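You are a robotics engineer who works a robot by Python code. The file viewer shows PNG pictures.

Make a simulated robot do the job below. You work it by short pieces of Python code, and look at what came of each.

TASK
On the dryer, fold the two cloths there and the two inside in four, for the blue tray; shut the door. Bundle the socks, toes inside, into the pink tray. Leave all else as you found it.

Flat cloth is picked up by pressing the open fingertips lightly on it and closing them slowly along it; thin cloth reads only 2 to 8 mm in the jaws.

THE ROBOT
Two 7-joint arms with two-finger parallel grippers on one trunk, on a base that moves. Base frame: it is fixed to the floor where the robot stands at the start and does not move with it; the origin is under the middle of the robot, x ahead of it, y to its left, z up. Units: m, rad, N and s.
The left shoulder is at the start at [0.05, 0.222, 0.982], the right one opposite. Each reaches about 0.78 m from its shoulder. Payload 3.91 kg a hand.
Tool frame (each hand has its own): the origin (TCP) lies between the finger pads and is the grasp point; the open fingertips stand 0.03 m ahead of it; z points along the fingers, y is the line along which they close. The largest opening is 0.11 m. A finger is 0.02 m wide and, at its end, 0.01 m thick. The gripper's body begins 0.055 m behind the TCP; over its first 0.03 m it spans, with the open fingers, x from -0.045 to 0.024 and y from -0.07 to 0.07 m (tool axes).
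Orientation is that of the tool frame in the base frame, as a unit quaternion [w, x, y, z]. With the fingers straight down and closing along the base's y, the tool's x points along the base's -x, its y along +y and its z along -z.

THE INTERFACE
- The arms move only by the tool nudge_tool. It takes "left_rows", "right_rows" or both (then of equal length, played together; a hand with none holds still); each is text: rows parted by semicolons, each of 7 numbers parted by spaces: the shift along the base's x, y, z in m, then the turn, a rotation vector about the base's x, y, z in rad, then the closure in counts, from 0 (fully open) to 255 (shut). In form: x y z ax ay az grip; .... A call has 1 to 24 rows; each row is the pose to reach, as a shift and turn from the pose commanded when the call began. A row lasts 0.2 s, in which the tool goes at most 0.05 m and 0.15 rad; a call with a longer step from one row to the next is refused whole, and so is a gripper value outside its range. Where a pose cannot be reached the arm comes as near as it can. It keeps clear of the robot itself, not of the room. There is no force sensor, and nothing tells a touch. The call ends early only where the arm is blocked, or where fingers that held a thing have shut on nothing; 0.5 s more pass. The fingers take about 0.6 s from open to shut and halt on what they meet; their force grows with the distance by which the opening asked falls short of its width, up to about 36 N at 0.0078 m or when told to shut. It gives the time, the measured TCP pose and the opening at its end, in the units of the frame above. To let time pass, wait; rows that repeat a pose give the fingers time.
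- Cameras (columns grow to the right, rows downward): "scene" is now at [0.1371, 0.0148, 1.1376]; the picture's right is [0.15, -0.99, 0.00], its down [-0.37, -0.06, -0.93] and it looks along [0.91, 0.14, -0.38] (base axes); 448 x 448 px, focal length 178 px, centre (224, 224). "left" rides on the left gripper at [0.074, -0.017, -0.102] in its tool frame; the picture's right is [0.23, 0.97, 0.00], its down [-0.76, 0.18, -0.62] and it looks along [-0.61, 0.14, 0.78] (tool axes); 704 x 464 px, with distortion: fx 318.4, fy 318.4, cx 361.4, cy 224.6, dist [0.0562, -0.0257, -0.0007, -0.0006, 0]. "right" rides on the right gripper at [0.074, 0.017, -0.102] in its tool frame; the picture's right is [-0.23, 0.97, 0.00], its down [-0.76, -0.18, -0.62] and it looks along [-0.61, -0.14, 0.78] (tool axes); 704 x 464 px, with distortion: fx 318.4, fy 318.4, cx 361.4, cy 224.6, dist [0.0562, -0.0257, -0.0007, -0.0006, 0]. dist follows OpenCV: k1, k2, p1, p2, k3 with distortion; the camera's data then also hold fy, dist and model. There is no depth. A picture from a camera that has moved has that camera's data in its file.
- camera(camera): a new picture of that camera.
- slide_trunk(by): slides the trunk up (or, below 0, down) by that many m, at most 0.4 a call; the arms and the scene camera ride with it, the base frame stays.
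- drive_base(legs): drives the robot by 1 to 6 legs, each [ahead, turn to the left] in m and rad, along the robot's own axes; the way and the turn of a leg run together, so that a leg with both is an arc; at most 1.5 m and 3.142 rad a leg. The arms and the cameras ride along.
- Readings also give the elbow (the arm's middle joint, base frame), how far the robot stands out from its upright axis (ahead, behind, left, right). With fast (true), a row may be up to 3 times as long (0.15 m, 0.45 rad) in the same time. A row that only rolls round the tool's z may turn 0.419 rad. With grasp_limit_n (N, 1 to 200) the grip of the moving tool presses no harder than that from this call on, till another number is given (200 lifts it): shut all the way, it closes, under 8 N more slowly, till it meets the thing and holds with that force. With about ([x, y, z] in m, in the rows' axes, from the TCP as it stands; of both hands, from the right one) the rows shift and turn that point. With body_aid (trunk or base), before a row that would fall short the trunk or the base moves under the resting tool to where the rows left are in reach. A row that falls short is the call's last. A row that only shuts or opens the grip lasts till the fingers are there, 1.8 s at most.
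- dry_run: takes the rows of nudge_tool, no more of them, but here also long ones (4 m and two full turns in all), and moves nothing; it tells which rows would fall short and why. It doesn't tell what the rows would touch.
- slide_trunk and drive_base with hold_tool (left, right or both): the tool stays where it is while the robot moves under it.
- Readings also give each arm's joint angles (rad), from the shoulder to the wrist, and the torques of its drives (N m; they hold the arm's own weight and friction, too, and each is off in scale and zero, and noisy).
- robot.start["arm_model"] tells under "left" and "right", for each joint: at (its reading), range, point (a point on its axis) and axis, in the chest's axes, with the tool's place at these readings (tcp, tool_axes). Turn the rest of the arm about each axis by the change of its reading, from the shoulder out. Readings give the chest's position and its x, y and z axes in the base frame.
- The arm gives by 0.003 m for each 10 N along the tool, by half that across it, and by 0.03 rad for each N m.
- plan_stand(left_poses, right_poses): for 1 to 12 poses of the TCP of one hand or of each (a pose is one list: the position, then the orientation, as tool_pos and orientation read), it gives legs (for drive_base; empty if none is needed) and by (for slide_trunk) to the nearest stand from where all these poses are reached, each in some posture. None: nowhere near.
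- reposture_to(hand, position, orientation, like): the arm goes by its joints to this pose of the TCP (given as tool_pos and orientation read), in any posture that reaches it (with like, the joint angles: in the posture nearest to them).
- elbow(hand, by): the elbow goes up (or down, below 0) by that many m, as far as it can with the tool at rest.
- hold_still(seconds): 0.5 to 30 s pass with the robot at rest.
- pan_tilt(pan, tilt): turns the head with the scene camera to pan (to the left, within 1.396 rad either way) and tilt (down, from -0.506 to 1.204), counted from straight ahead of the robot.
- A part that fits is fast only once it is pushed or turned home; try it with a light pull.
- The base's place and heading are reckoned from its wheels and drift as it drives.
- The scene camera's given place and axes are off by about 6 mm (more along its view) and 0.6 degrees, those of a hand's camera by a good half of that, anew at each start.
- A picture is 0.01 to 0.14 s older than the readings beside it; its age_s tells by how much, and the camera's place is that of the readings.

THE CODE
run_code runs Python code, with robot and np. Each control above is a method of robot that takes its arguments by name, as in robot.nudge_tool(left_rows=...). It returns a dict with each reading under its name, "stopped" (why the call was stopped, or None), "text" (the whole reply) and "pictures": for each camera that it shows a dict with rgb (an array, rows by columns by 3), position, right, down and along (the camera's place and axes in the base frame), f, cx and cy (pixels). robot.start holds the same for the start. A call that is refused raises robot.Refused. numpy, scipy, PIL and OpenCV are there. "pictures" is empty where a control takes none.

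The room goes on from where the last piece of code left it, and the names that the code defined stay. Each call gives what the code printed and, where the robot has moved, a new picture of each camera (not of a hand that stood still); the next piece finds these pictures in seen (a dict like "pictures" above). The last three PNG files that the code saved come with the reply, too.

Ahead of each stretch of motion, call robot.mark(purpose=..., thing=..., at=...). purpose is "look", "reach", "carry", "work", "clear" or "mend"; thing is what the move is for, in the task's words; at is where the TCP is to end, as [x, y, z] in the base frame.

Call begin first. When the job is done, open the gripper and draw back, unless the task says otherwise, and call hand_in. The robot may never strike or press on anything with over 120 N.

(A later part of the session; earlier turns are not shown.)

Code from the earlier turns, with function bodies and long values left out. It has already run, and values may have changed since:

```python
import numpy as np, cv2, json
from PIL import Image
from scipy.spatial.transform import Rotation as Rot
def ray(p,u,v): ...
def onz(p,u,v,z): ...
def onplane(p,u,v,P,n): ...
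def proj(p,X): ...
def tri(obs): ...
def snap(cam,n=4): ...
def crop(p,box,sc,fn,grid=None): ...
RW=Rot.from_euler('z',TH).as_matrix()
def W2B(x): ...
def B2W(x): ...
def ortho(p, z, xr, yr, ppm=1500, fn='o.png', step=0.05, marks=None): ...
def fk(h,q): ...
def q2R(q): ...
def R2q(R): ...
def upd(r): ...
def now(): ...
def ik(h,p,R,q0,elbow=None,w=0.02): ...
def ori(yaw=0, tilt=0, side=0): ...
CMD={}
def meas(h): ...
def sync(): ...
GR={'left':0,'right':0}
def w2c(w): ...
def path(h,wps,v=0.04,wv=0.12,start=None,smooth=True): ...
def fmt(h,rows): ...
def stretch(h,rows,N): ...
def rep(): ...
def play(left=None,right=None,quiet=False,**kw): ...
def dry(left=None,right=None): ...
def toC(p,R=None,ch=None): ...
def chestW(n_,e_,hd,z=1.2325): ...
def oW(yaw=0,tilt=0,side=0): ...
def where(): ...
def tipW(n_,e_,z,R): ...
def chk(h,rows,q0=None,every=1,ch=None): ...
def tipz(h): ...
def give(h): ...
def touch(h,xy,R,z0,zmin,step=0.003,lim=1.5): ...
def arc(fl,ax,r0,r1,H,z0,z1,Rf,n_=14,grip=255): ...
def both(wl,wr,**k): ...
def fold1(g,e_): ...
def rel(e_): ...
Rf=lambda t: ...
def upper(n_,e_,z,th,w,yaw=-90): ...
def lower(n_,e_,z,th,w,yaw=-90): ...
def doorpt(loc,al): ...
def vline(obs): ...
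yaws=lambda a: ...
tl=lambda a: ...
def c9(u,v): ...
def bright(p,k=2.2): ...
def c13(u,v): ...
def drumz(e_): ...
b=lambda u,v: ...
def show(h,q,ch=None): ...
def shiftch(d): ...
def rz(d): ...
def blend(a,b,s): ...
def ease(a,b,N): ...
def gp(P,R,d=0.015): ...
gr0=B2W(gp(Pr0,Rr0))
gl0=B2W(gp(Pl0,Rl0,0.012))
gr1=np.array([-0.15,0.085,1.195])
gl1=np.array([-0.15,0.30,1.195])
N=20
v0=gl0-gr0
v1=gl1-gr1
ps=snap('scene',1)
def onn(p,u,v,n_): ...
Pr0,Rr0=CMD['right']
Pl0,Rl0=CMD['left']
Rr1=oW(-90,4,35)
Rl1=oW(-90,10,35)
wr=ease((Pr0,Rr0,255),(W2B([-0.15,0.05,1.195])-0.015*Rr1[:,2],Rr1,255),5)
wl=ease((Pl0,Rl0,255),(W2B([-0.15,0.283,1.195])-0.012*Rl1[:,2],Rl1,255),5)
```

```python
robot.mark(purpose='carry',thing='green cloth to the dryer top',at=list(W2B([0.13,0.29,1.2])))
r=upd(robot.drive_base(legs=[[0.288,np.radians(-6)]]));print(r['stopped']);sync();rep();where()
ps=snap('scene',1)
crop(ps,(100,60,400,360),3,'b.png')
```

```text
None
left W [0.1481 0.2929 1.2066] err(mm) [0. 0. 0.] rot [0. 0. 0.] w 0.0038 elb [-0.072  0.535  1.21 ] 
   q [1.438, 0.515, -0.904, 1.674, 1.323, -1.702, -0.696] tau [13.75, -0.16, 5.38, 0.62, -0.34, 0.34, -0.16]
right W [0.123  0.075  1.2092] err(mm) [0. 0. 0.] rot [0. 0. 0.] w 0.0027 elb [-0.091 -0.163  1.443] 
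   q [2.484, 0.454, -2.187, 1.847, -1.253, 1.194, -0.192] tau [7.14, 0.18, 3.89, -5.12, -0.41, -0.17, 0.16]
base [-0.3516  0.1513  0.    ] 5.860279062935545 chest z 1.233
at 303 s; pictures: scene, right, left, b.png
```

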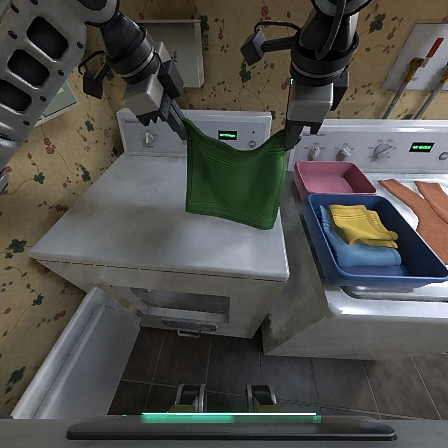

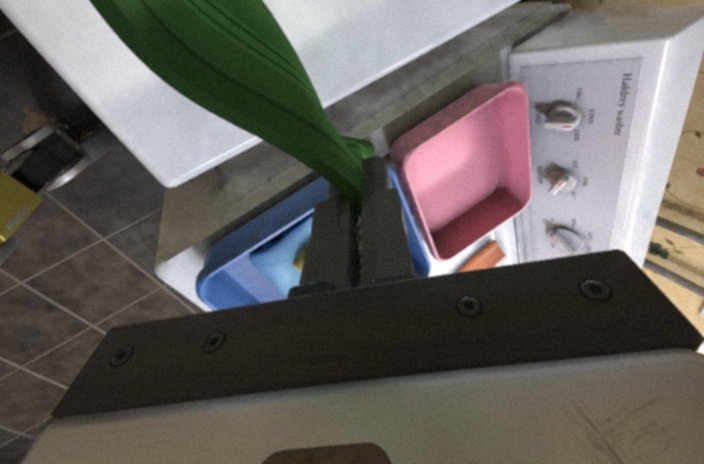

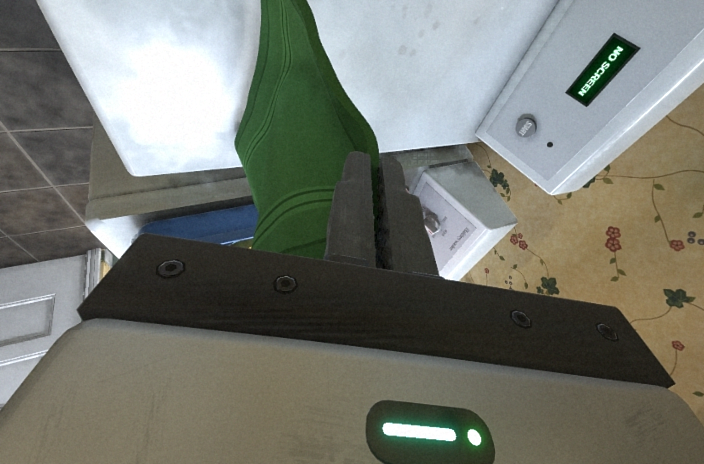

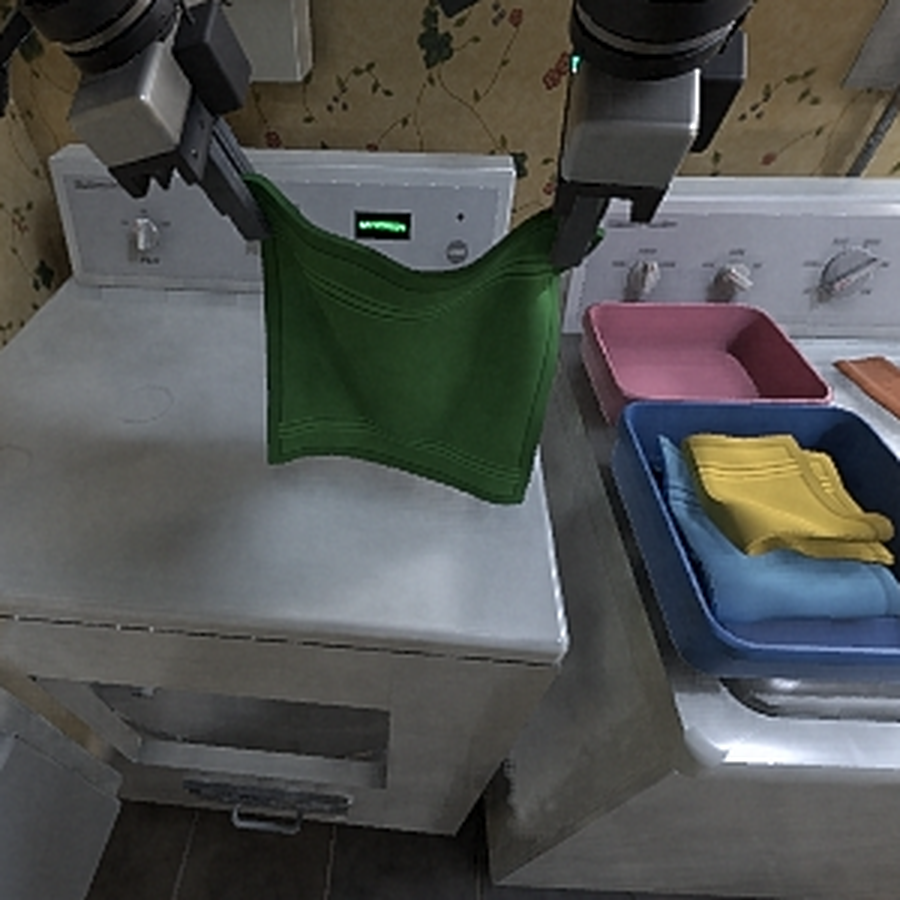

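```python
ortho(ps,0.921,(-0.1,0.45),(-0.35,0.5),1100,'b.png')
def grips(n_,z,side,ec=0.22,sp=0.232,tl=8,tr=3):
    Rl=oW(-90,tl,side);Rr=oW(-90,tr,side)
    return (W2B([n_,ec+sp/2,z])-0.012*Rl[:,2],Rl,255),(W2B([n_,ec-sp/2,z])-0.015*Rr[:,2],Rr,255)
K=[(0.19,1.20,32),(0.225,1.185,36),(0.215,1.16,36),(0.18,1.115,36),(0.12,1.05,38),(0.05,0.99,42),(0.0,0.957,45),(-0.03,0.943,45)]
wl=[grips(*k)[0] for k in K];wr=[grips(*k)[1] for k in K]
L=[];Rr=[];sl=(*CMD['left'],255);sr=(*CMD['right'],255)
for a,b in zip(wl,wr):
    n_=int(np.ceil(max(np.linalg.norm(a[0]-sl[0]),np.linalg.norm(b[0]-sr[0]))/0.026))
    L+=[blend(sl,a,(i+1)/n_) for i in range(n_)];Rr+=[blend(sr,b,(i+1)/n_) for i in range(n_)];sl,sr=a,b
chk('left',L,every=3);chk('right',Rr,every=3);r=dry(L,Rr)
```

```text
0 [0.16  0.308 1.208] [ 1.45  0.53 -0.92  1.67  1.27 -1.69 -0.7 ] err 0.0000 0.000 elb [-0.07  0.54  1.21]
3 [0.201 0.337 1.202] [ 1.46  0.55 -0.98  1.6   1.1  -1.61 -0.74] err 0.0000 0.000 elb [-0.08  0.54  1.21]
6 [0.208 0.337 1.17 ] [ 1.38  0.57 -1.01  1.64  1.03 -1.52 -0.72] err 0.0000 0.000 elb [-0.08  0.55  1.19]
9 [0.173 0.337 1.125] [ 1.26  0.66 -1.03  1.84  0.98 -1.49 -0.62] err 0.0000 0.000 elb [-0.1   0.57  1.17]
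12 [0.128 0.337 1.076] [ 1.12  0.78 -1.06  2.06  0.86 -1.43 -0.49] err 0.0000 0.000 elb [-0.14  0.59  1.14]
15 [0.077 0.337 1.029] [ 0.96  0.88 -1.12  2.26  0.65 -1.37 -0.36] err 0.0000 0.000 elb [-0.17  0.61  1.12]
18 [0.025 0.337 0.988] [ 0.77  0.97 -1.21  2.42  0.36 -1.33 -0.22] err 0.0000 0.000 elb [-0.21  0.62  1.11]
21 [-0.023  0.337  0.958] [ 0.7   1.04 -1.4   2.5   0.08 -1.3  -0.07] err 0.0034 0.001 elb [-0.24  0.63  1.11]
22 [-0.038  0.337  0.951] [ 0.85  1.04 -1.65  2.5   0.   -1.29  0.07] err 0.0097 0.000 elb [-0.22  0.63  1.12]
0 [0.143 0.085 1.21 ] [ 2.45  0.41 -2.19  1.78 -1.29  1.17 -0.23] err 0.0000 0.000 elb [-0.08 -0.15  1.44]
3 [0.199 0.105 1.205] [ 2.36  0.31 -2.22  1.62 -1.41  1.08 -0.31] err 0.0000 0.000 elb [-0.06 -0.12  1.43]
6 [0.206 0.105 1.172] [ 2.32  0.3  -2.27  1.66 -1.52  1.   -0.21] err 0.0000 0.000 elb [-0.05 -0.12  1.42]
9 [0.171 0.105 1.127] [ 2.31  0.29 -2.31  1.85 -1.66  0.96  0.02] err 0.0000 0.000 elb [-0.05 -0.12  1.42]
12 [0.126 0.105 1.078] [ 2.27  0.26 -2.35  2.04 -1.89  0.98  0.35] err 0.0000 0.000 elb [-0.04 -0.11  1.41]
15 [0.075 0.105 1.031] [ 2.17  0.19 -2.36  2.21 -2.13  1.1   0.68] err 0.0000 0.000 elb [-0.02 -0.08  1.39]
18 [0.023 0.105 0.99 ] [ 2.02  0.06 -2.38  2.33 -2.3   1.31  0.98] err 0.0000 0.000 elb [-0.01 -0.04  1.35]
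21 [-0.026  0.105  0.961] [ 1.87 -0.09 -2.4   2.38 -2.36  1.51  1.18] err 0.0000 0.000 elb [0.   0.   1.31]
22 [-0.041  0.105  0.954] [ 1.83 -0.13 -2.41  2.39 -2.36  1.57  1.23] err 0.0000 0.000 elb [0.   0.01 1.29]
left hand would fall short: row 23 (row 23: joint 4 at its end (1 is at the shoulder); short by 0.017 m and 0.0 rad; the last pose is in reach with the trunk moved by -0.35 m; with body_aid the robot looks for a place from which the rows are in reach)
at 306 s; pictures: scene, b.png
```

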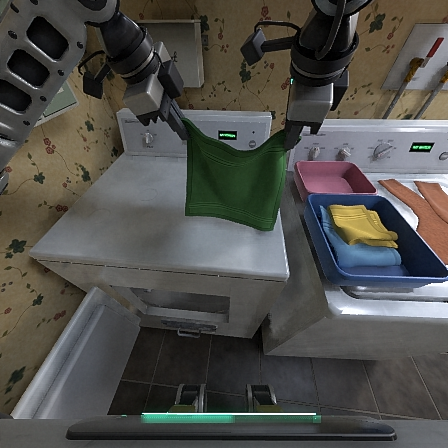

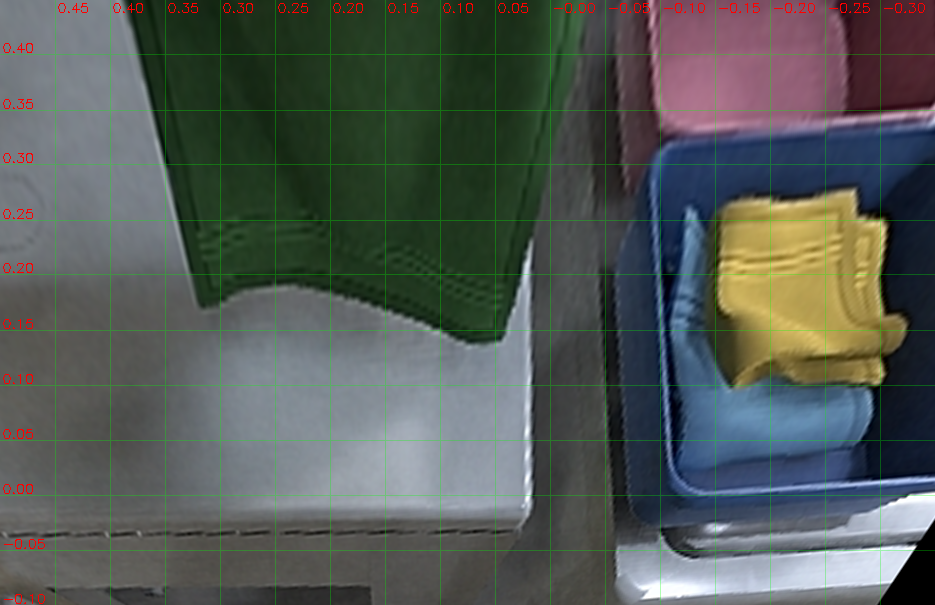

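```python
def two(K,v=0.026,f=None):
    f=f or grips
    L=[];Rr=[];sl=(*CMD['left'],GR['left']);sr=(*CMD['right'],GR['right'])
    for k in K:
        a,b=f(*k)
        n_=int(np.ceil(max(np.linalg.norm(a[0]-sl[0])/v,np.linalg.norm(b[0]-sr[0])/v,Rot.from_matrix(a[1]@sl[1].T).magnitude()/0.12,Rot.from_matrix(b[1]@sr[1].T).magnitude()/0.12,1)))
        L+=[blend(sl,a,(i+1)/n_) for i in range(n_)];Rr+=[blend(sr,b,(i+1)/n_) for i in range(n_)];sl,sr=a,b
    return L,Rr
K=[(0.19,1.20,30),(0.225,1.185,32),(0.215,1.16,32),(0.18,1.115,32),(0.12,1.05,30),(0.05,0.99,26),(0.0,0.958,22),(-0.03,0.946,18)]
L,Rr=two(K)
chk('left',L,every=6);chk('right',Rr,every=6);r=dry(L,Rr)
if 'every row' in r['text']:
    robot.mark(purpose='work',thing='green cloth: lay it flat on the dryer',at=list(L[-1][0]))
    play(L,Rr)
    ps=snap('scene',3);ortho(ps,0.925,(-0.1,0.3),(0.0,0.45),2000,'b.png')
```

```text
0 [0.16  0.308 1.208] [ 1.45  0.53 -0.92  1.65  1.27 -1.7  -0.71] err 0.0000 0.000 elb [-0.07  0.54  1.21]
6 [0.209 0.337 1.17 ] [ 1.41  0.54 -1.01  1.57  1.09 -1.57 -0.76] err 0.0000 0.000 elb [-0.08  0.54  1.2 ]
12 [0.129 0.337 1.076] [ 1.16  0.74 -1.05  1.98  0.99 -1.5  -0.56] err 0.0000 0.000 elb [-0.13  0.58  1.15]
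18 [0.028 0.338 0.99 ] [ 0.92  0.91 -1.14  2.28  0.87 -1.44 -0.39] err 0.0000 0.000 elb [-0.18  0.61  1.12]
22 [-0.034  0.338  0.957] [ 0.82  0.98 -1.2   2.4   0.86 -1.44 -0.33] err 0.0000 0.000 elb [-0.21  0.63  1.12]
0 [0.143 0.085 1.21 ] [ 2.45  0.41 -2.19  1.77 -1.28  1.18 -0.24] err 0.0000 0.000 elb [-0.08 -0.15  1.44]
6 [0.207 0.105 1.173] [ 2.3   0.3  -2.24  1.6  -1.43  1.05 -0.3 ] err 0.0000 0.000 elb [-0.05 -0.12  1.42]
12 [0.127 0.105 1.079] [ 2.27  0.28 -2.33  1.97 -1.69  0.95  0.15] err 0.0000 0.000 elb [-0.04 -0.11  1.41]
18 [0.027 0.105 0.993] [ 2.12  0.19 -2.35  2.22 -1.93  0.98  0.59] err 0.0000 0.000 elb [-0.02 -0.08  1.38]
22 [-0.035  0.105  0.96 ] [ 2.02  0.13 -2.34  2.31 -1.95  1.    0.74] err 0.0000 0.000 elb [-0.   -0.06  1.35]
every row is in reach
left W [-0.0341  0.3377  0.9576] err(mm) [-0.4  0.1  0.3] rot [0.  0.1 0.1] w 0.0038 elb [-0.211  0.625  1.112] 
   q [0.799, 0.976, -1.173, 2.398, 0.852, -1.449, -0.337] tau [7.95, 1.51, 4.15, 2.91, -0.38, 0.04, -0.08]
right W [-0.035   0.105   0.9599] err(mm) [-0.3  0.2 -0.3] rot [-0.  -0.1  0.2] w 0.0027 elb [ 0.005 -0.086  1.323] 
   q [1.923, 0.215, -2.26, 2.306, -1.986, 1.119, 0.684] tau [6.63, 0.45, 3.31, 1.1, -0.21, 0.21, 0.16]
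at 313 s; pictures: scene, right, left, b.png
```

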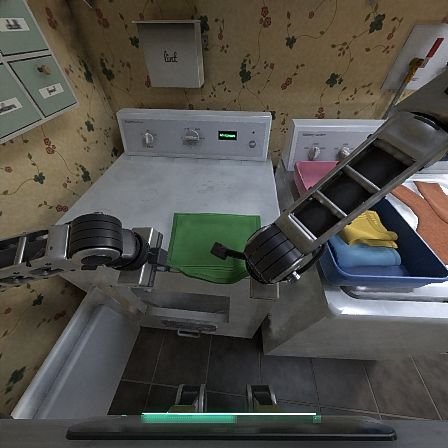

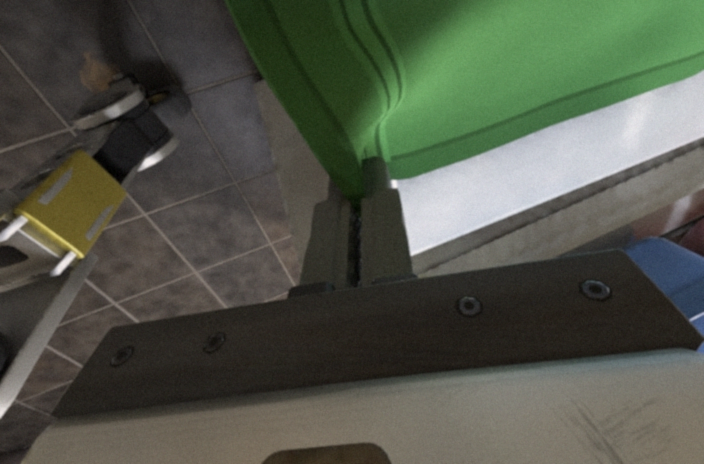

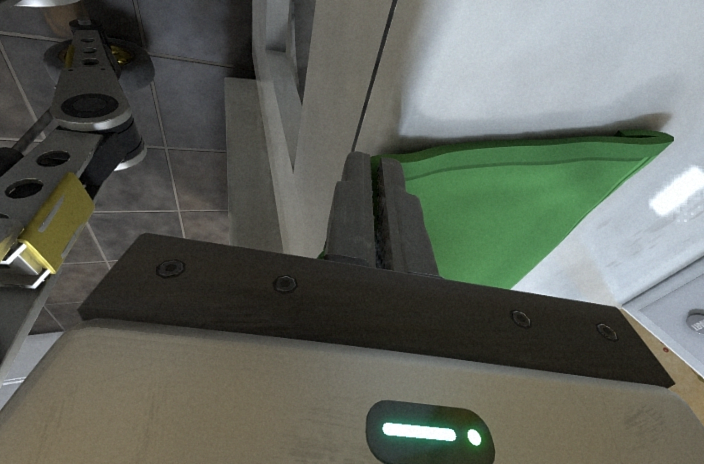

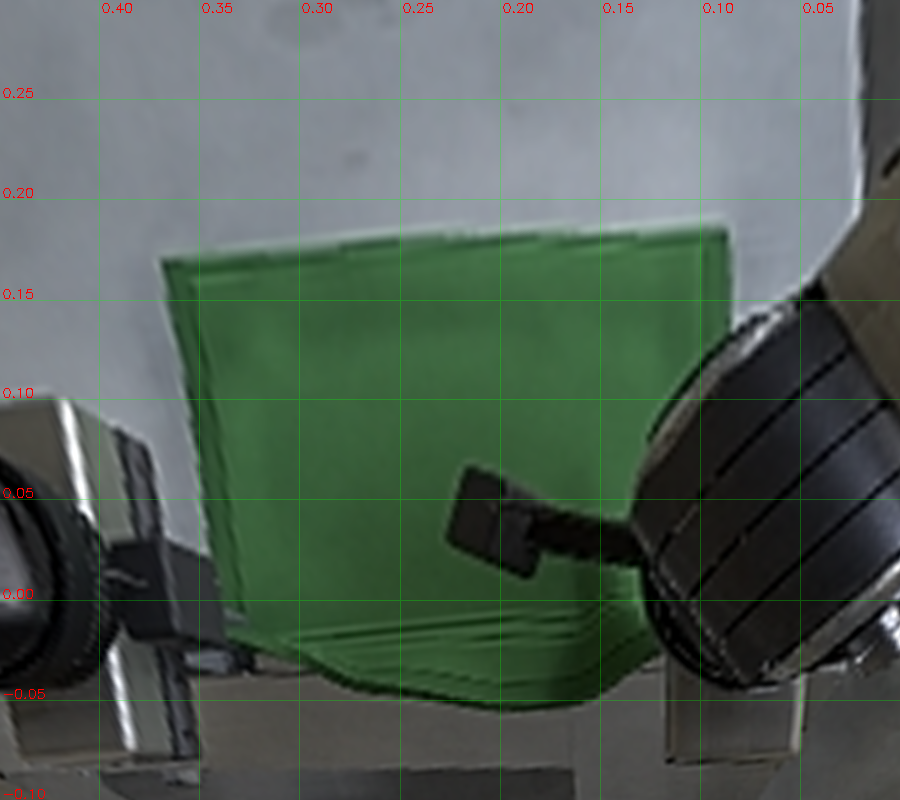

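```python
K=[(0.03,1.03,22,0.22,0.238),(0.10,1.14,27,0.22,0.242),(0.16,1.22,30,0.22,0.244),(0.22,1.228,34,0.22,0.244),(0.26,1.225,36,0.22,0.244),(0.268,1.215,36,0.22,0.244)]
L,Rr=two(K,0.034)
chk('left',L,every=6);chk('right',Rr,every=6);r=dry(L,Rr)
if 'every row' in r['text']:
    robot.mark(purpose='mend',thing='green cloth: free its tucked hem',at=list(L[-1][0]))
    play(L,Rr)
    ps=snap('scene',1);crop(ps,(130,70,330,270),4.5,'b.png')
```

```text
0 [-0.019  0.338  0.978] [ 0.86  0.96 -1.13  2.38  0.92 -1.48 -0.36] err 0.0000 0.000 elb [-0.2   0.62  1.12]
6 [0.077 0.342 1.123] [ 1.23  0.79 -0.95  2.11  1.2  -1.68 -0.49] err 0.0000 0.000 elb [-0.13  0.6   1.17]
12 [0.213 0.343 1.238] [ 1.54  0.5  -0.96  1.48  1.13 -1.64 -0.8 ] err 0.0000 0.000 elb [-0.07  0.53  1.24]
15 [0.261 0.343 1.225] [ 1.54  0.42 -1.    1.28  1.07 -1.52 -0.9 ] err 0.0000 0.000 elb [-0.06  0.51  1.24]
0 [-0.02   0.104  0.981] [ 1.99  0.25 -2.23  2.3  -1.92  1.11  0.61] err 0.0000 0.000 elb [-0.   -0.1   1.34]
6 [0.076 0.1   1.126] [ 2.27  0.44 -2.08  2.09 -1.56  1.2   0.08] err 0.0000 0.000 elb [-0.05 -0.16  1.4 ]
12 [0.212 0.099 1.24 ] [ 2.27  0.38 -2.02  1.52 -1.48  1.26 -0.41] err 0.0000 0.000 elb [-0.05 -0.14  1.41]
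15 [0.259 0.099 1.227] [ 2.19  0.32 -2.04  1.35 -1.52  1.19 -0.5 ] err 0.0000 0.000 elb [-0.03 -0.12  1.39]
every row is in reach
left W [0.2603 0.3428 1.2251] err(mm) [-0.6 -0.5  0.5] rot [ 0.  -0.2  0. ] w 0.0038 elb [-0.057  0.51   1.235] 
   q [1.538, 0.421, -0.988, 1.285, 1.061, -1.525, -0.906] tau [15.87, 0.16, 5.64, 1.71, -0.35, 0.36, -0.07]
right W [0.2585 0.0991 1.2269] err(mm) [-0.7  0.4 -0.2] rot [ 0.   0.3 -0.1] w 0.0027 elb [-0.033 -0.118  1.393] 
   q [2.19, 0.319, -2.047, 1.344, -1.515, 1.196, -0.497] tau [9.77, 1.1, 4.21, -4.44, -0.52, -0.36, 0.14]
at 317 s; pictures: scene, right, left, b.png
```

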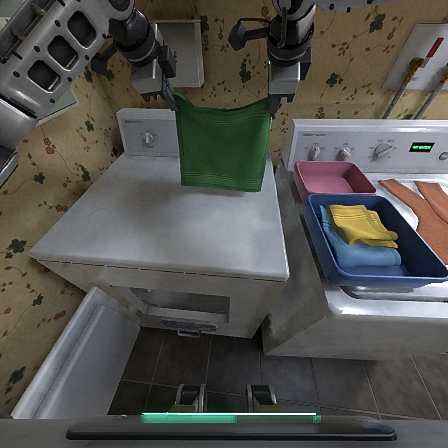

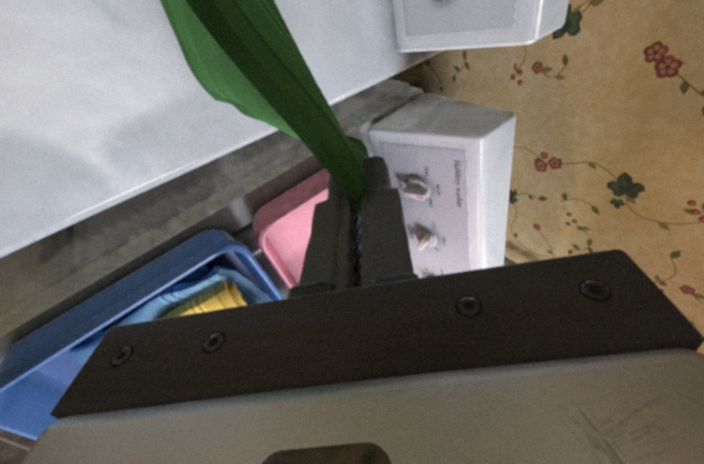

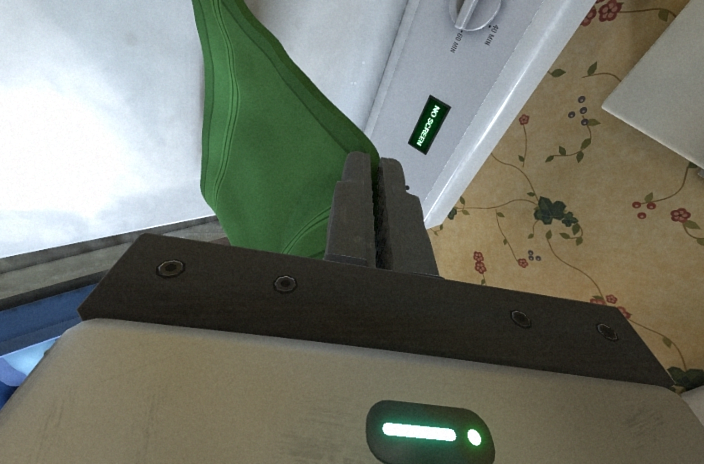

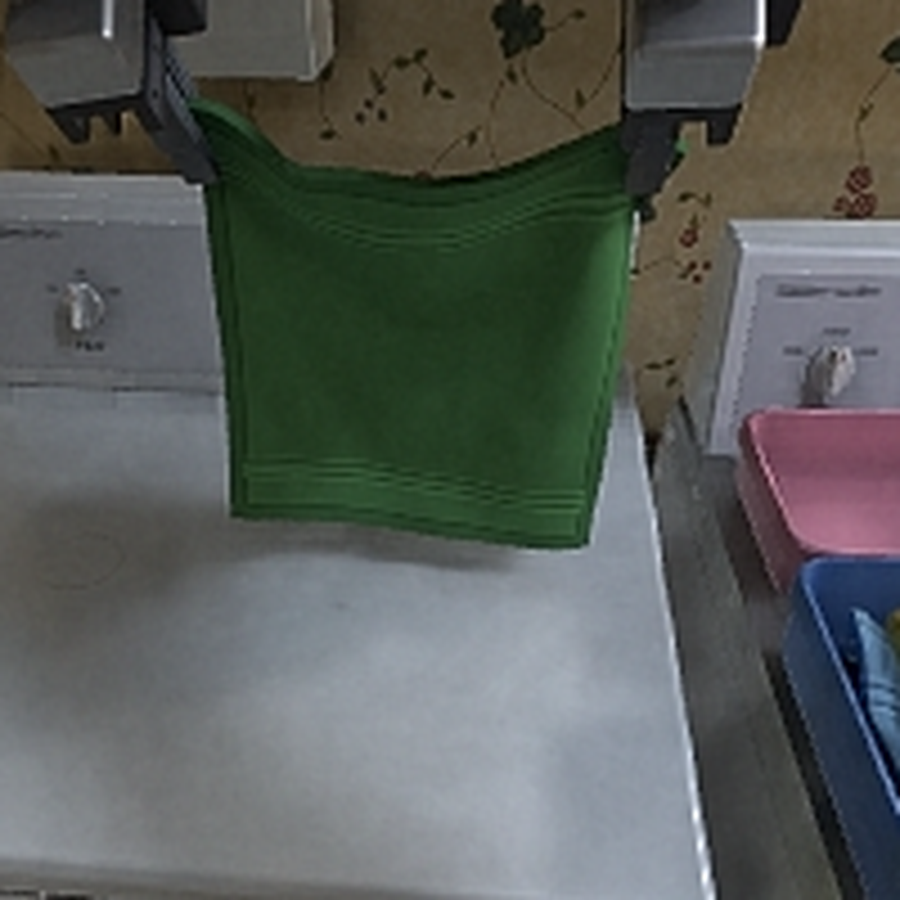

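```python
pl=snap('left',1);pr=snap('right',1);ps=snap('scene',1);crop(ps,(130,70,330,270),4.5,'b.png')
X,e_=tri([(ps,130+590/4.5,70+546/4.5),(pl,201,190),(pr,215,97)]);print(B2W(X),e_)
X,e_=tri([(pl,201,190),(pr,215,97)]);print(B2W(X),e_)
print(onn(ps,130+231/4.5,70+517/4.5,0.26))
Image.fromarray(np.vstack([pl['rgb'][:260],pr['rgb'][:200]])).save('a.png')
```

```text
[0.279  0.0886 0.9412] [0.010429858897705918, 0.009070795839500068, 0.0036041817511319758]
[0.2797 0.0849 0.9241] [0.0014037364916002154, 0.001403736491600287]
[0.26   0.36   0.9724]
at 319 s; pictures: b.png, a.png
```

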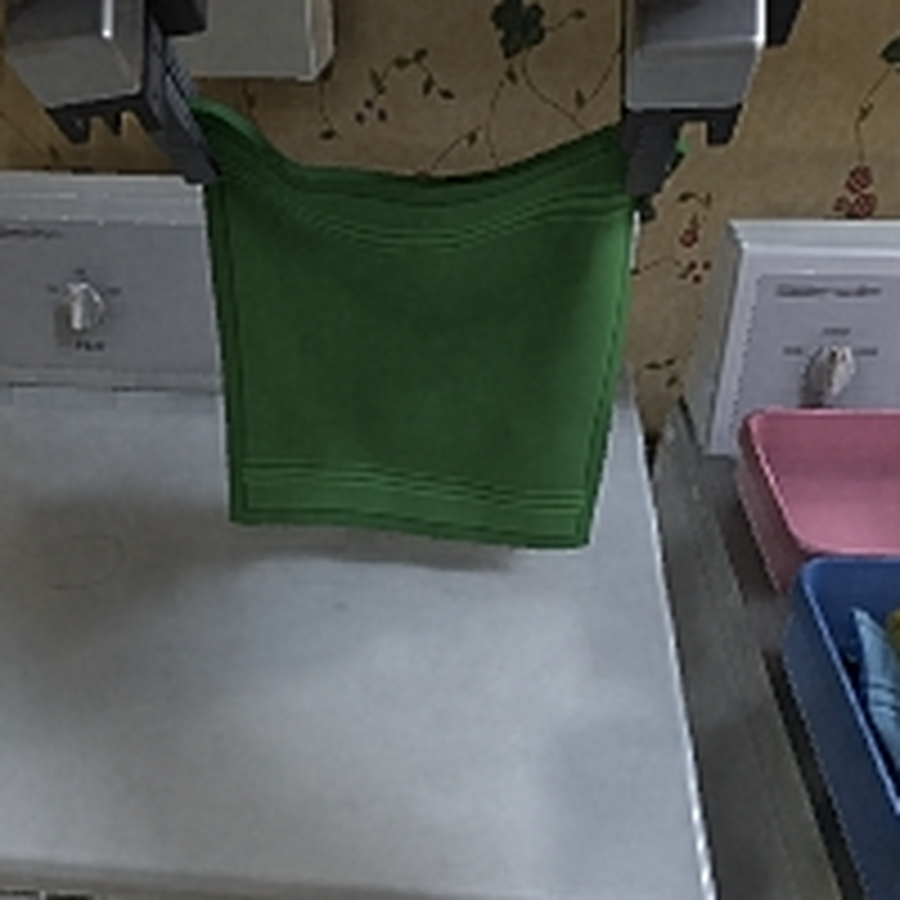

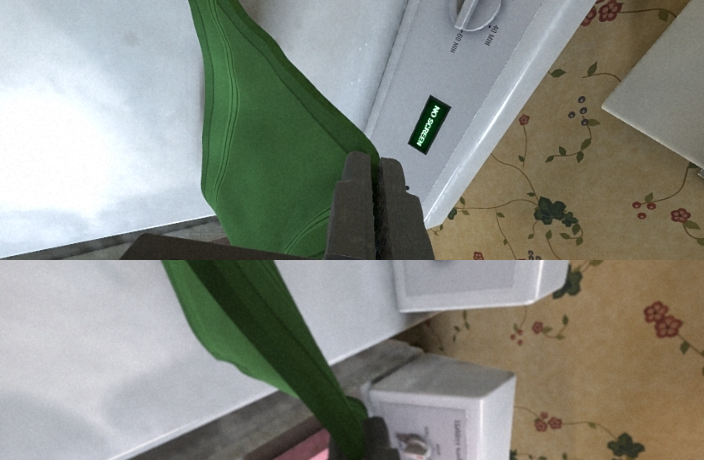

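```python
K=[(k[0],k[1],k[2],0.22,0.244) for k in [(0.245,1.198,36),(0.205,1.183,35),(0.16,1.165,34),(0.115,1.125,32),(0.08,1.07,30)]]
L,Rr=two(K,0.02)
robot.mark(purpose='work',thing='green cloth: lay it flat on the dryer',at=list(W2B([-0.03,0.34,0.96])))
play(L,Rr)
ps=snap('scene',1);crop(ps,(130,100,330,300),4.5,'b.png')
```

```text
left W [0.0732 0.3436 1.0807] err(mm) [-0.8  0.1  0.4] rot [-0.   0.   0.1] w 0.0038 elb [-0.152  0.608  1.151] 
   q [1.121, 0.852, -1.014, 2.201, 1.03, -1.552, -0.456] tau [10.02, 1.95, 5.17, 1.21, -0.47, 0.19, -0.11]
right W [0.0715 0.0986 1.0826] err(mm) [-1.  -0.1 -0.4] rot [-0.2 -0.   0.1] w 0.0027 elb [-0.039 -0.139  1.395] 
   q [2.224, 0.387, -2.178, 2.173, -1.775, 1.138, 0.283] tau [6.98, 1.16, 4.0, -2.7, -0.32, 0.15, 0.09]
at 323 s; pictures: scene, right, left, b.png
```

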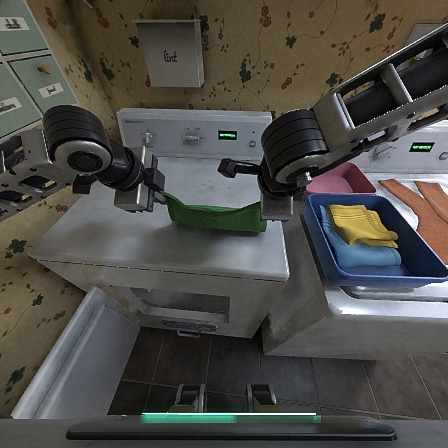

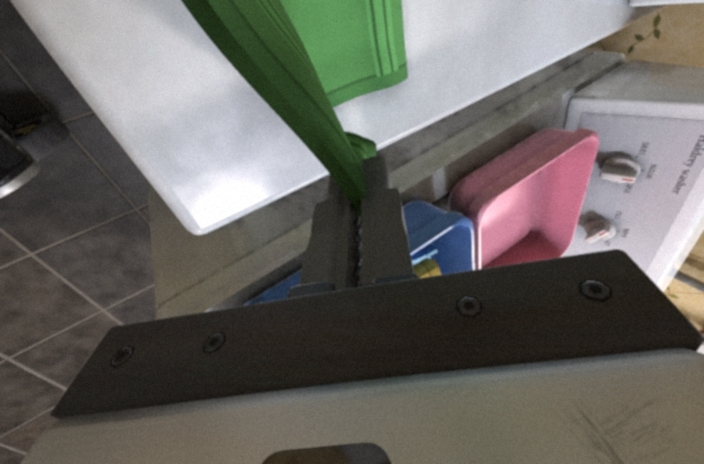

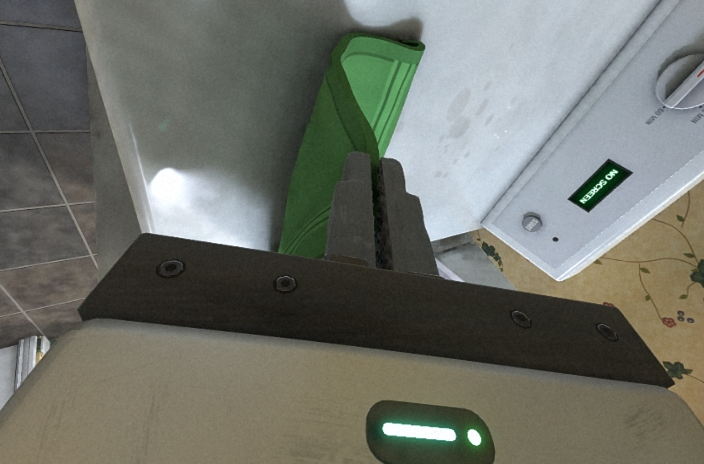

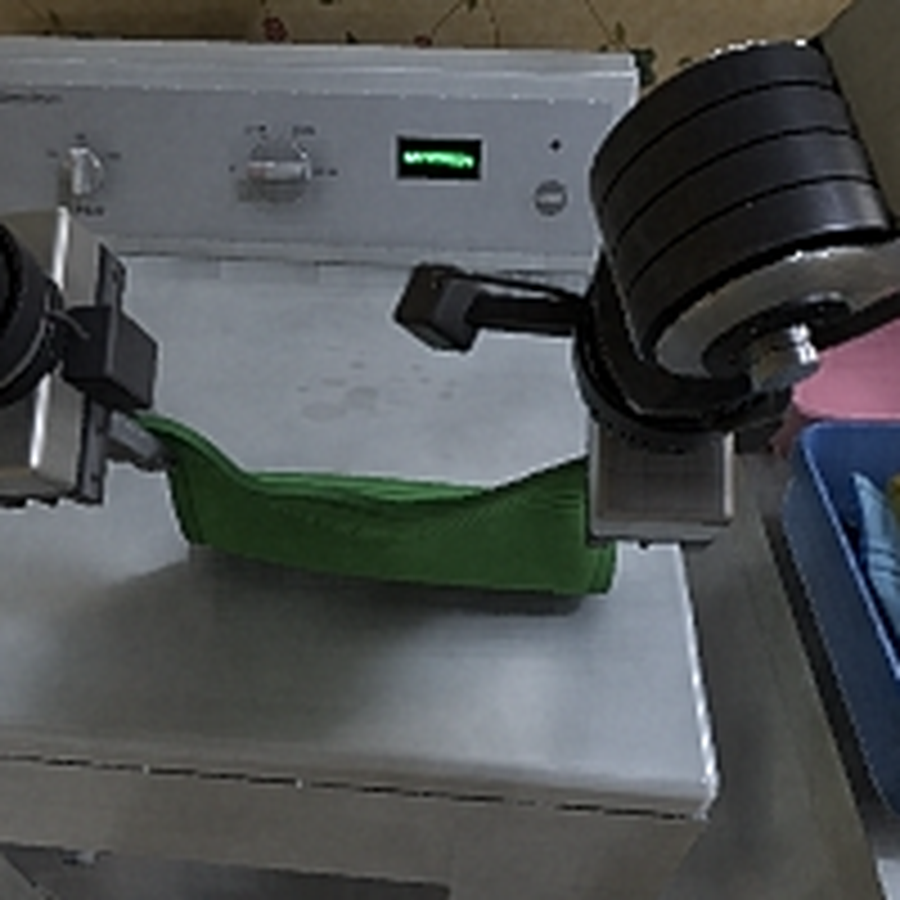

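```python
K=[(k[0],k[1],k[2],0.22,0.244) for k in [(0.045,1.13,28),(0.025,1.175,28),(0.03,1.187,28),(0.06,1.17,28),(0.12,1.11,26),(0.19,1.04,22)]]
L,Rr=two(K,0.024)
chk('left',L,every=6);chk('right',Rr,every=6);r=dry(L,Rr)
if 'every row' in r['text']:
    robot.mark(purpose='mend',thing='green cloth: lay its lower half flat',at=list(L[-1][0]))
    play(L,Rr)
    ps=snap('scene',3);ortho(ps,0.925,(-0.05,0.35),(0.0,0.45),2000,'b.png')
```

```text
0 [0.062 0.343 1.1  ] [ 1.16  0.85 -0.98  2.23  1.1  -1.61 -0.44] err 0.0000 0.000 elb [-0.15  0.61  1.16]
6 [0.024 0.343 1.197] [ 1.4   0.81 -0.84  2.25  1.41 -1.85 -0.35] err 0.0000 0.000 elb [-0.13  0.6   1.21]
12 [0.115 0.344 1.121] [ 1.26  0.74 -0.99  1.96  1.17 -1.64 -0.57] err 0.0000 0.000 elb [-0.12  0.58  1.17]
17 [0.186 0.344 1.051] [ 1.21  0.59 -1.08  1.6   1.1  -1.48 -0.77] err 0.0000 0.000 elb [-0.1   0.55  1.15]
0 [0.061 0.099 1.103] [ 2.27  0.41 -2.14  2.19 -1.69  1.16  0.25] err 0.0000 0.000 elb [-0.05 -0.15  1.41]
6 [0.023 0.099 1.2  ] [ 2.47  0.49 -1.94  2.18 -1.35  1.33  0.08] err 0.0000 0.000 elb [-0.09 -0.17  1.44]
12 [0.113 0.099 1.123] [ 2.23  0.44 -2.11  1.96 -1.56  1.18 -0.03] err 0.0000 0.000 elb [-0.04 -0.15  1.39]
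17 [0.184 0.099 1.054] [ 2.    0.36 -2.17  1.64 -1.58  1.07 -0.22] err 0.0000 0.000 elb [-0.01 -0.13  1.34]
every row is in reach
left W [0.1848 0.3431 1.0505] err(mm) [-0.7 -0.5 -0.5] rot [ 0.2  0.1 -0.1] w 0.0038 elb [-0.095  0.558  1.169] 
   q [1.281, 0.62, -1.185, 1.597, 1.154, -1.424, -0.747] tau [13.69, 0.48, 5.64, 1.69, -0.36, 0.31, -0.06]
right W [0.1841 0.099  1.0531] err(mm) [-0.3  0.3 -0.8] rot [ 0.  -0.1  0.3] w 0.0027 elb [-0.008 -0.13   1.341] 
   q [1.997, 0.365, -2.162, 1.642, -1.593, 1.073, -0.223] tau [9.5, 0.69, 4.45, -2.54, -0.34, -0.2, 0.17]
at 327 s; pictures: scene, right, left, b.png
```

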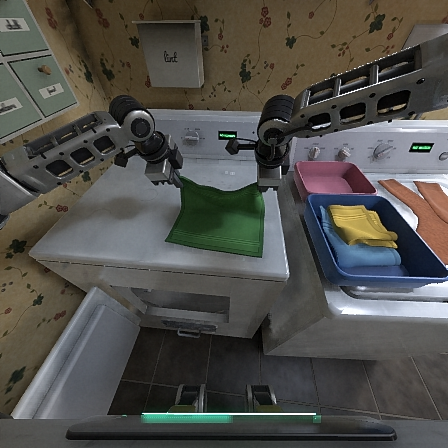

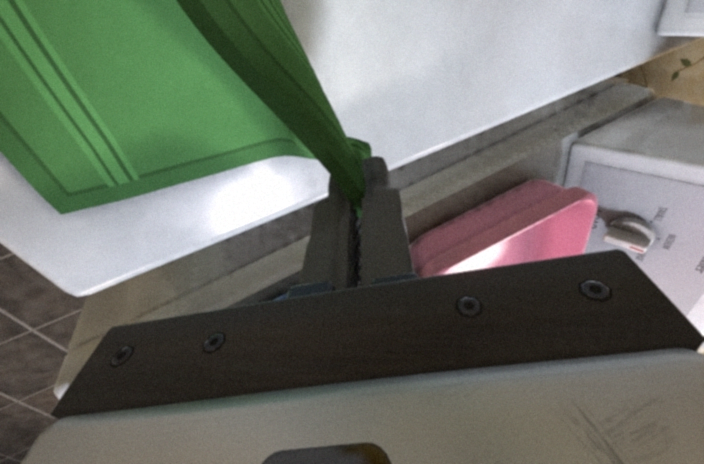

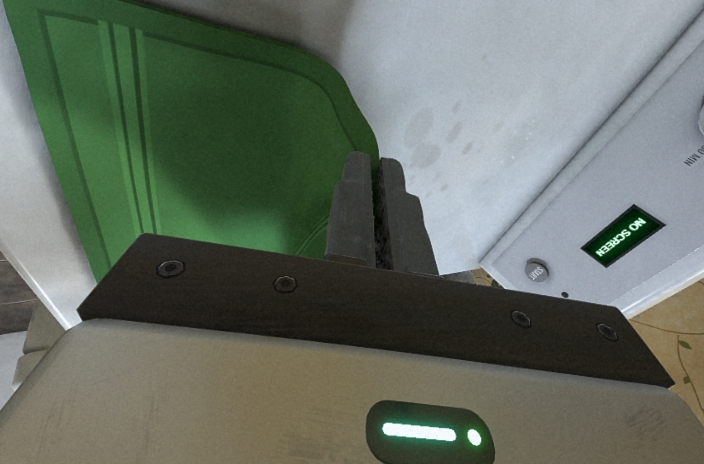

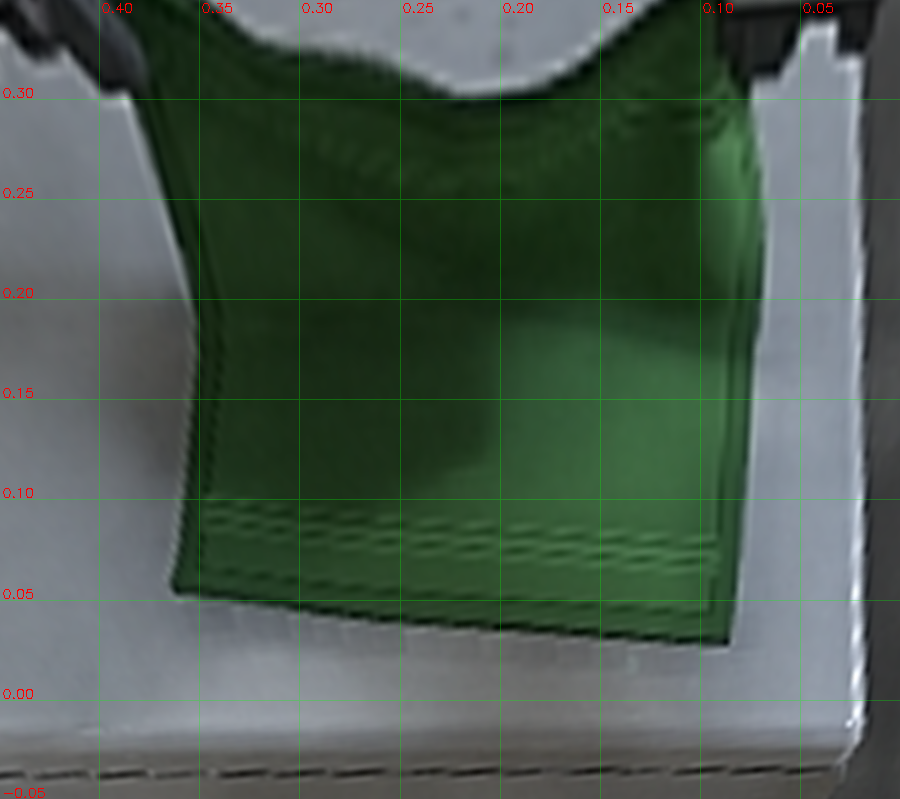

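```python
pl=snap('left',2);pr=snap('right',2)
a=ortho(pl,0.925,(-0.02,0.22),(0.2,0.42),2400,'t.png');a=np.array(Image.open('t.png'))
b=ortho(pr,0.925,(-0.02,0.22),(0.0,0.2),2400,'t.png');b=np.array(Image.open('t.png'))
Image.fromarray(np.hstack([a,b])).save('a.png')
def grips2(n_,z,side,yaw=0,ec=0.22,sp=0.244,tl=8,tr=3):
    Rl=oW(-90+yaw,tl,side);Rr=oW(-90+yaw,tr,side);ax=rz(yaw)@np.array([0,1.,0]);c_=np.array([n_,ec,z])
    return (W2B(c_+ax*sp/2)-0.012*Rl[:,2],Rl,255),(W2B(c_-ax*sp/2)-0.015*Rr[:,2],Rr,255)
```

```text
at 327 s; pictures: t.png, a.png
```

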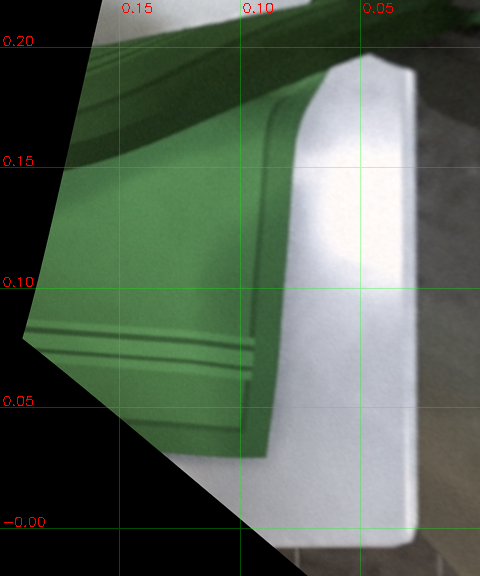

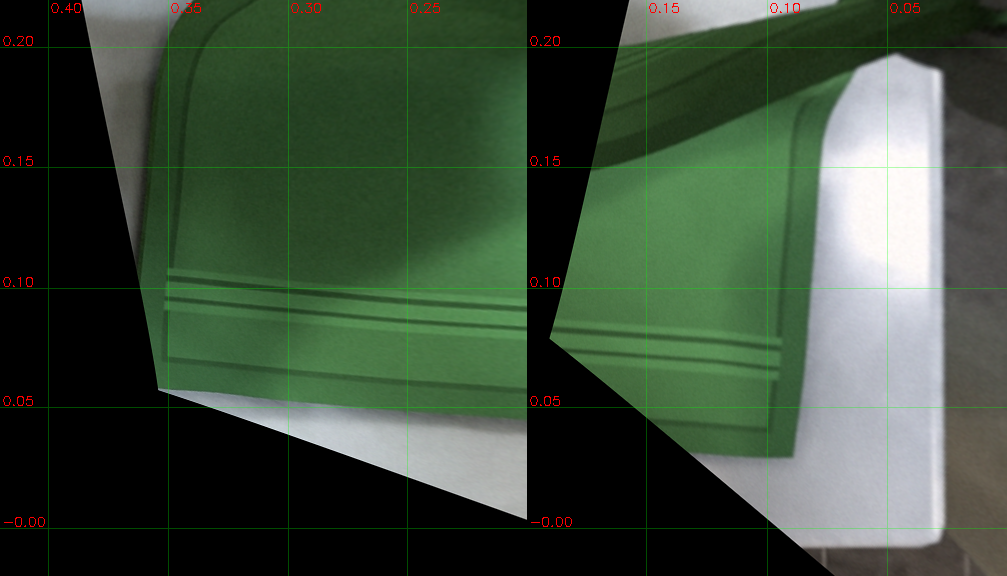

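```python
K=[(0.155,1.035,26,-2.5,0.223,0.247),(0.115,1.012,33,-5,0.227,0.251),(0.082,0.98,41,-6.5,0.229,0.254),(0.061,0.951,45,-6.7,0.23,0.255)]
L,Rr=two(K,0.018,grips2)
chk('left',L,every=4);chk('right',Rr,every=4);r=dry(L,Rr)
if 'every row' in r['text']:
    robot.mark(purpose='work',thing='green cloth: first fold',at=list(L[-1][0]))
    play(L,Rr)
    ps=snap('scene',3);ortho(ps,0.93,(-0.05,0.25),(0.0,0.45),2000,'b.png')
    pl=snap('left',2);pr=snap('right',2)
```

```text
0 [0.175 0.345 1.049] [ 1.26  0.66 -1.18  1.66  1.14 -1.4  -0.73] err 0.0000 0.000 elb [-0.1   0.57  1.17]
4 [0.131 0.352 1.03 ] [ 1.15  0.83 -1.19  1.95  0.99 -1.28 -0.64] err 0.0000 0.000 elb [-0.15  0.6   1.15]
8 [0.089 0.357 0.989] [ 0.94  0.99 -1.23  2.17  0.64 -1.08 -0.48] err 0.0000 0.000 elb [-0.2   0.63  1.13]
11 [0.068 0.359 0.959] [ 0.8   1.03 -1.26  2.22  0.4  -1.   -0.37] err 0.0000 0.000 elb [-0.22  0.63  1.12]
0 [0.171 0.099 1.052] [ 2.02  0.37 -2.17  1.72 -1.64  1.07 -0.13] err 0.0000 0.000 elb [-0.01 -0.13  1.35]
4 [0.112 0.102 1.033] [ 2.04  0.34 -2.22  2.   -1.91  1.13  0.33] err 0.0000 0.000 elb [-0.01 -0.12  1.35]
8 [0.058 0.105 0.991] [ 1.93  0.19 -2.28  2.19 -2.22  1.35  0.8 ] err 0.0000 0.000 elb [ 0.01 -0.08  1.32]
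11 [0.036 0.105 0.962] [ 1.82  0.09 -2.34  2.21 -2.35  1.47  0.96] err 0.0000 0.000 elb [ 0.01 -0.05  1.29]
every row is in reach
left W [0.0666 0.3584 0.9599] err(mm) [-1.  -0.4  0.5] rot [ 0.  -0.1  0. ] w 0.0038 elb [-0.222  0.633  1.119] 
   q [0.798, 1.031, -1.257, 2.229, 0.4, -1.002, -0.367] tau [8.48, 2.71, 4.79, 2.41, -0.63, 0.07, -0.16]
right W [0.0352 0.1054 0.9609] err(mm) [-0.5  0.2 -0.7] rot [-0.   0.1 -0.1] w 0.0027 elb [ 0.01  -0.042  1.302] 
   q [1.85, 0.063, -2.365, 2.208, -2.327, 1.445, 0.993] tau [7.19, 0.96, 3.15, 0.81, -0.42, 0.78, 0.19]
at 330 s; pictures: scene, right, left, b.png
```

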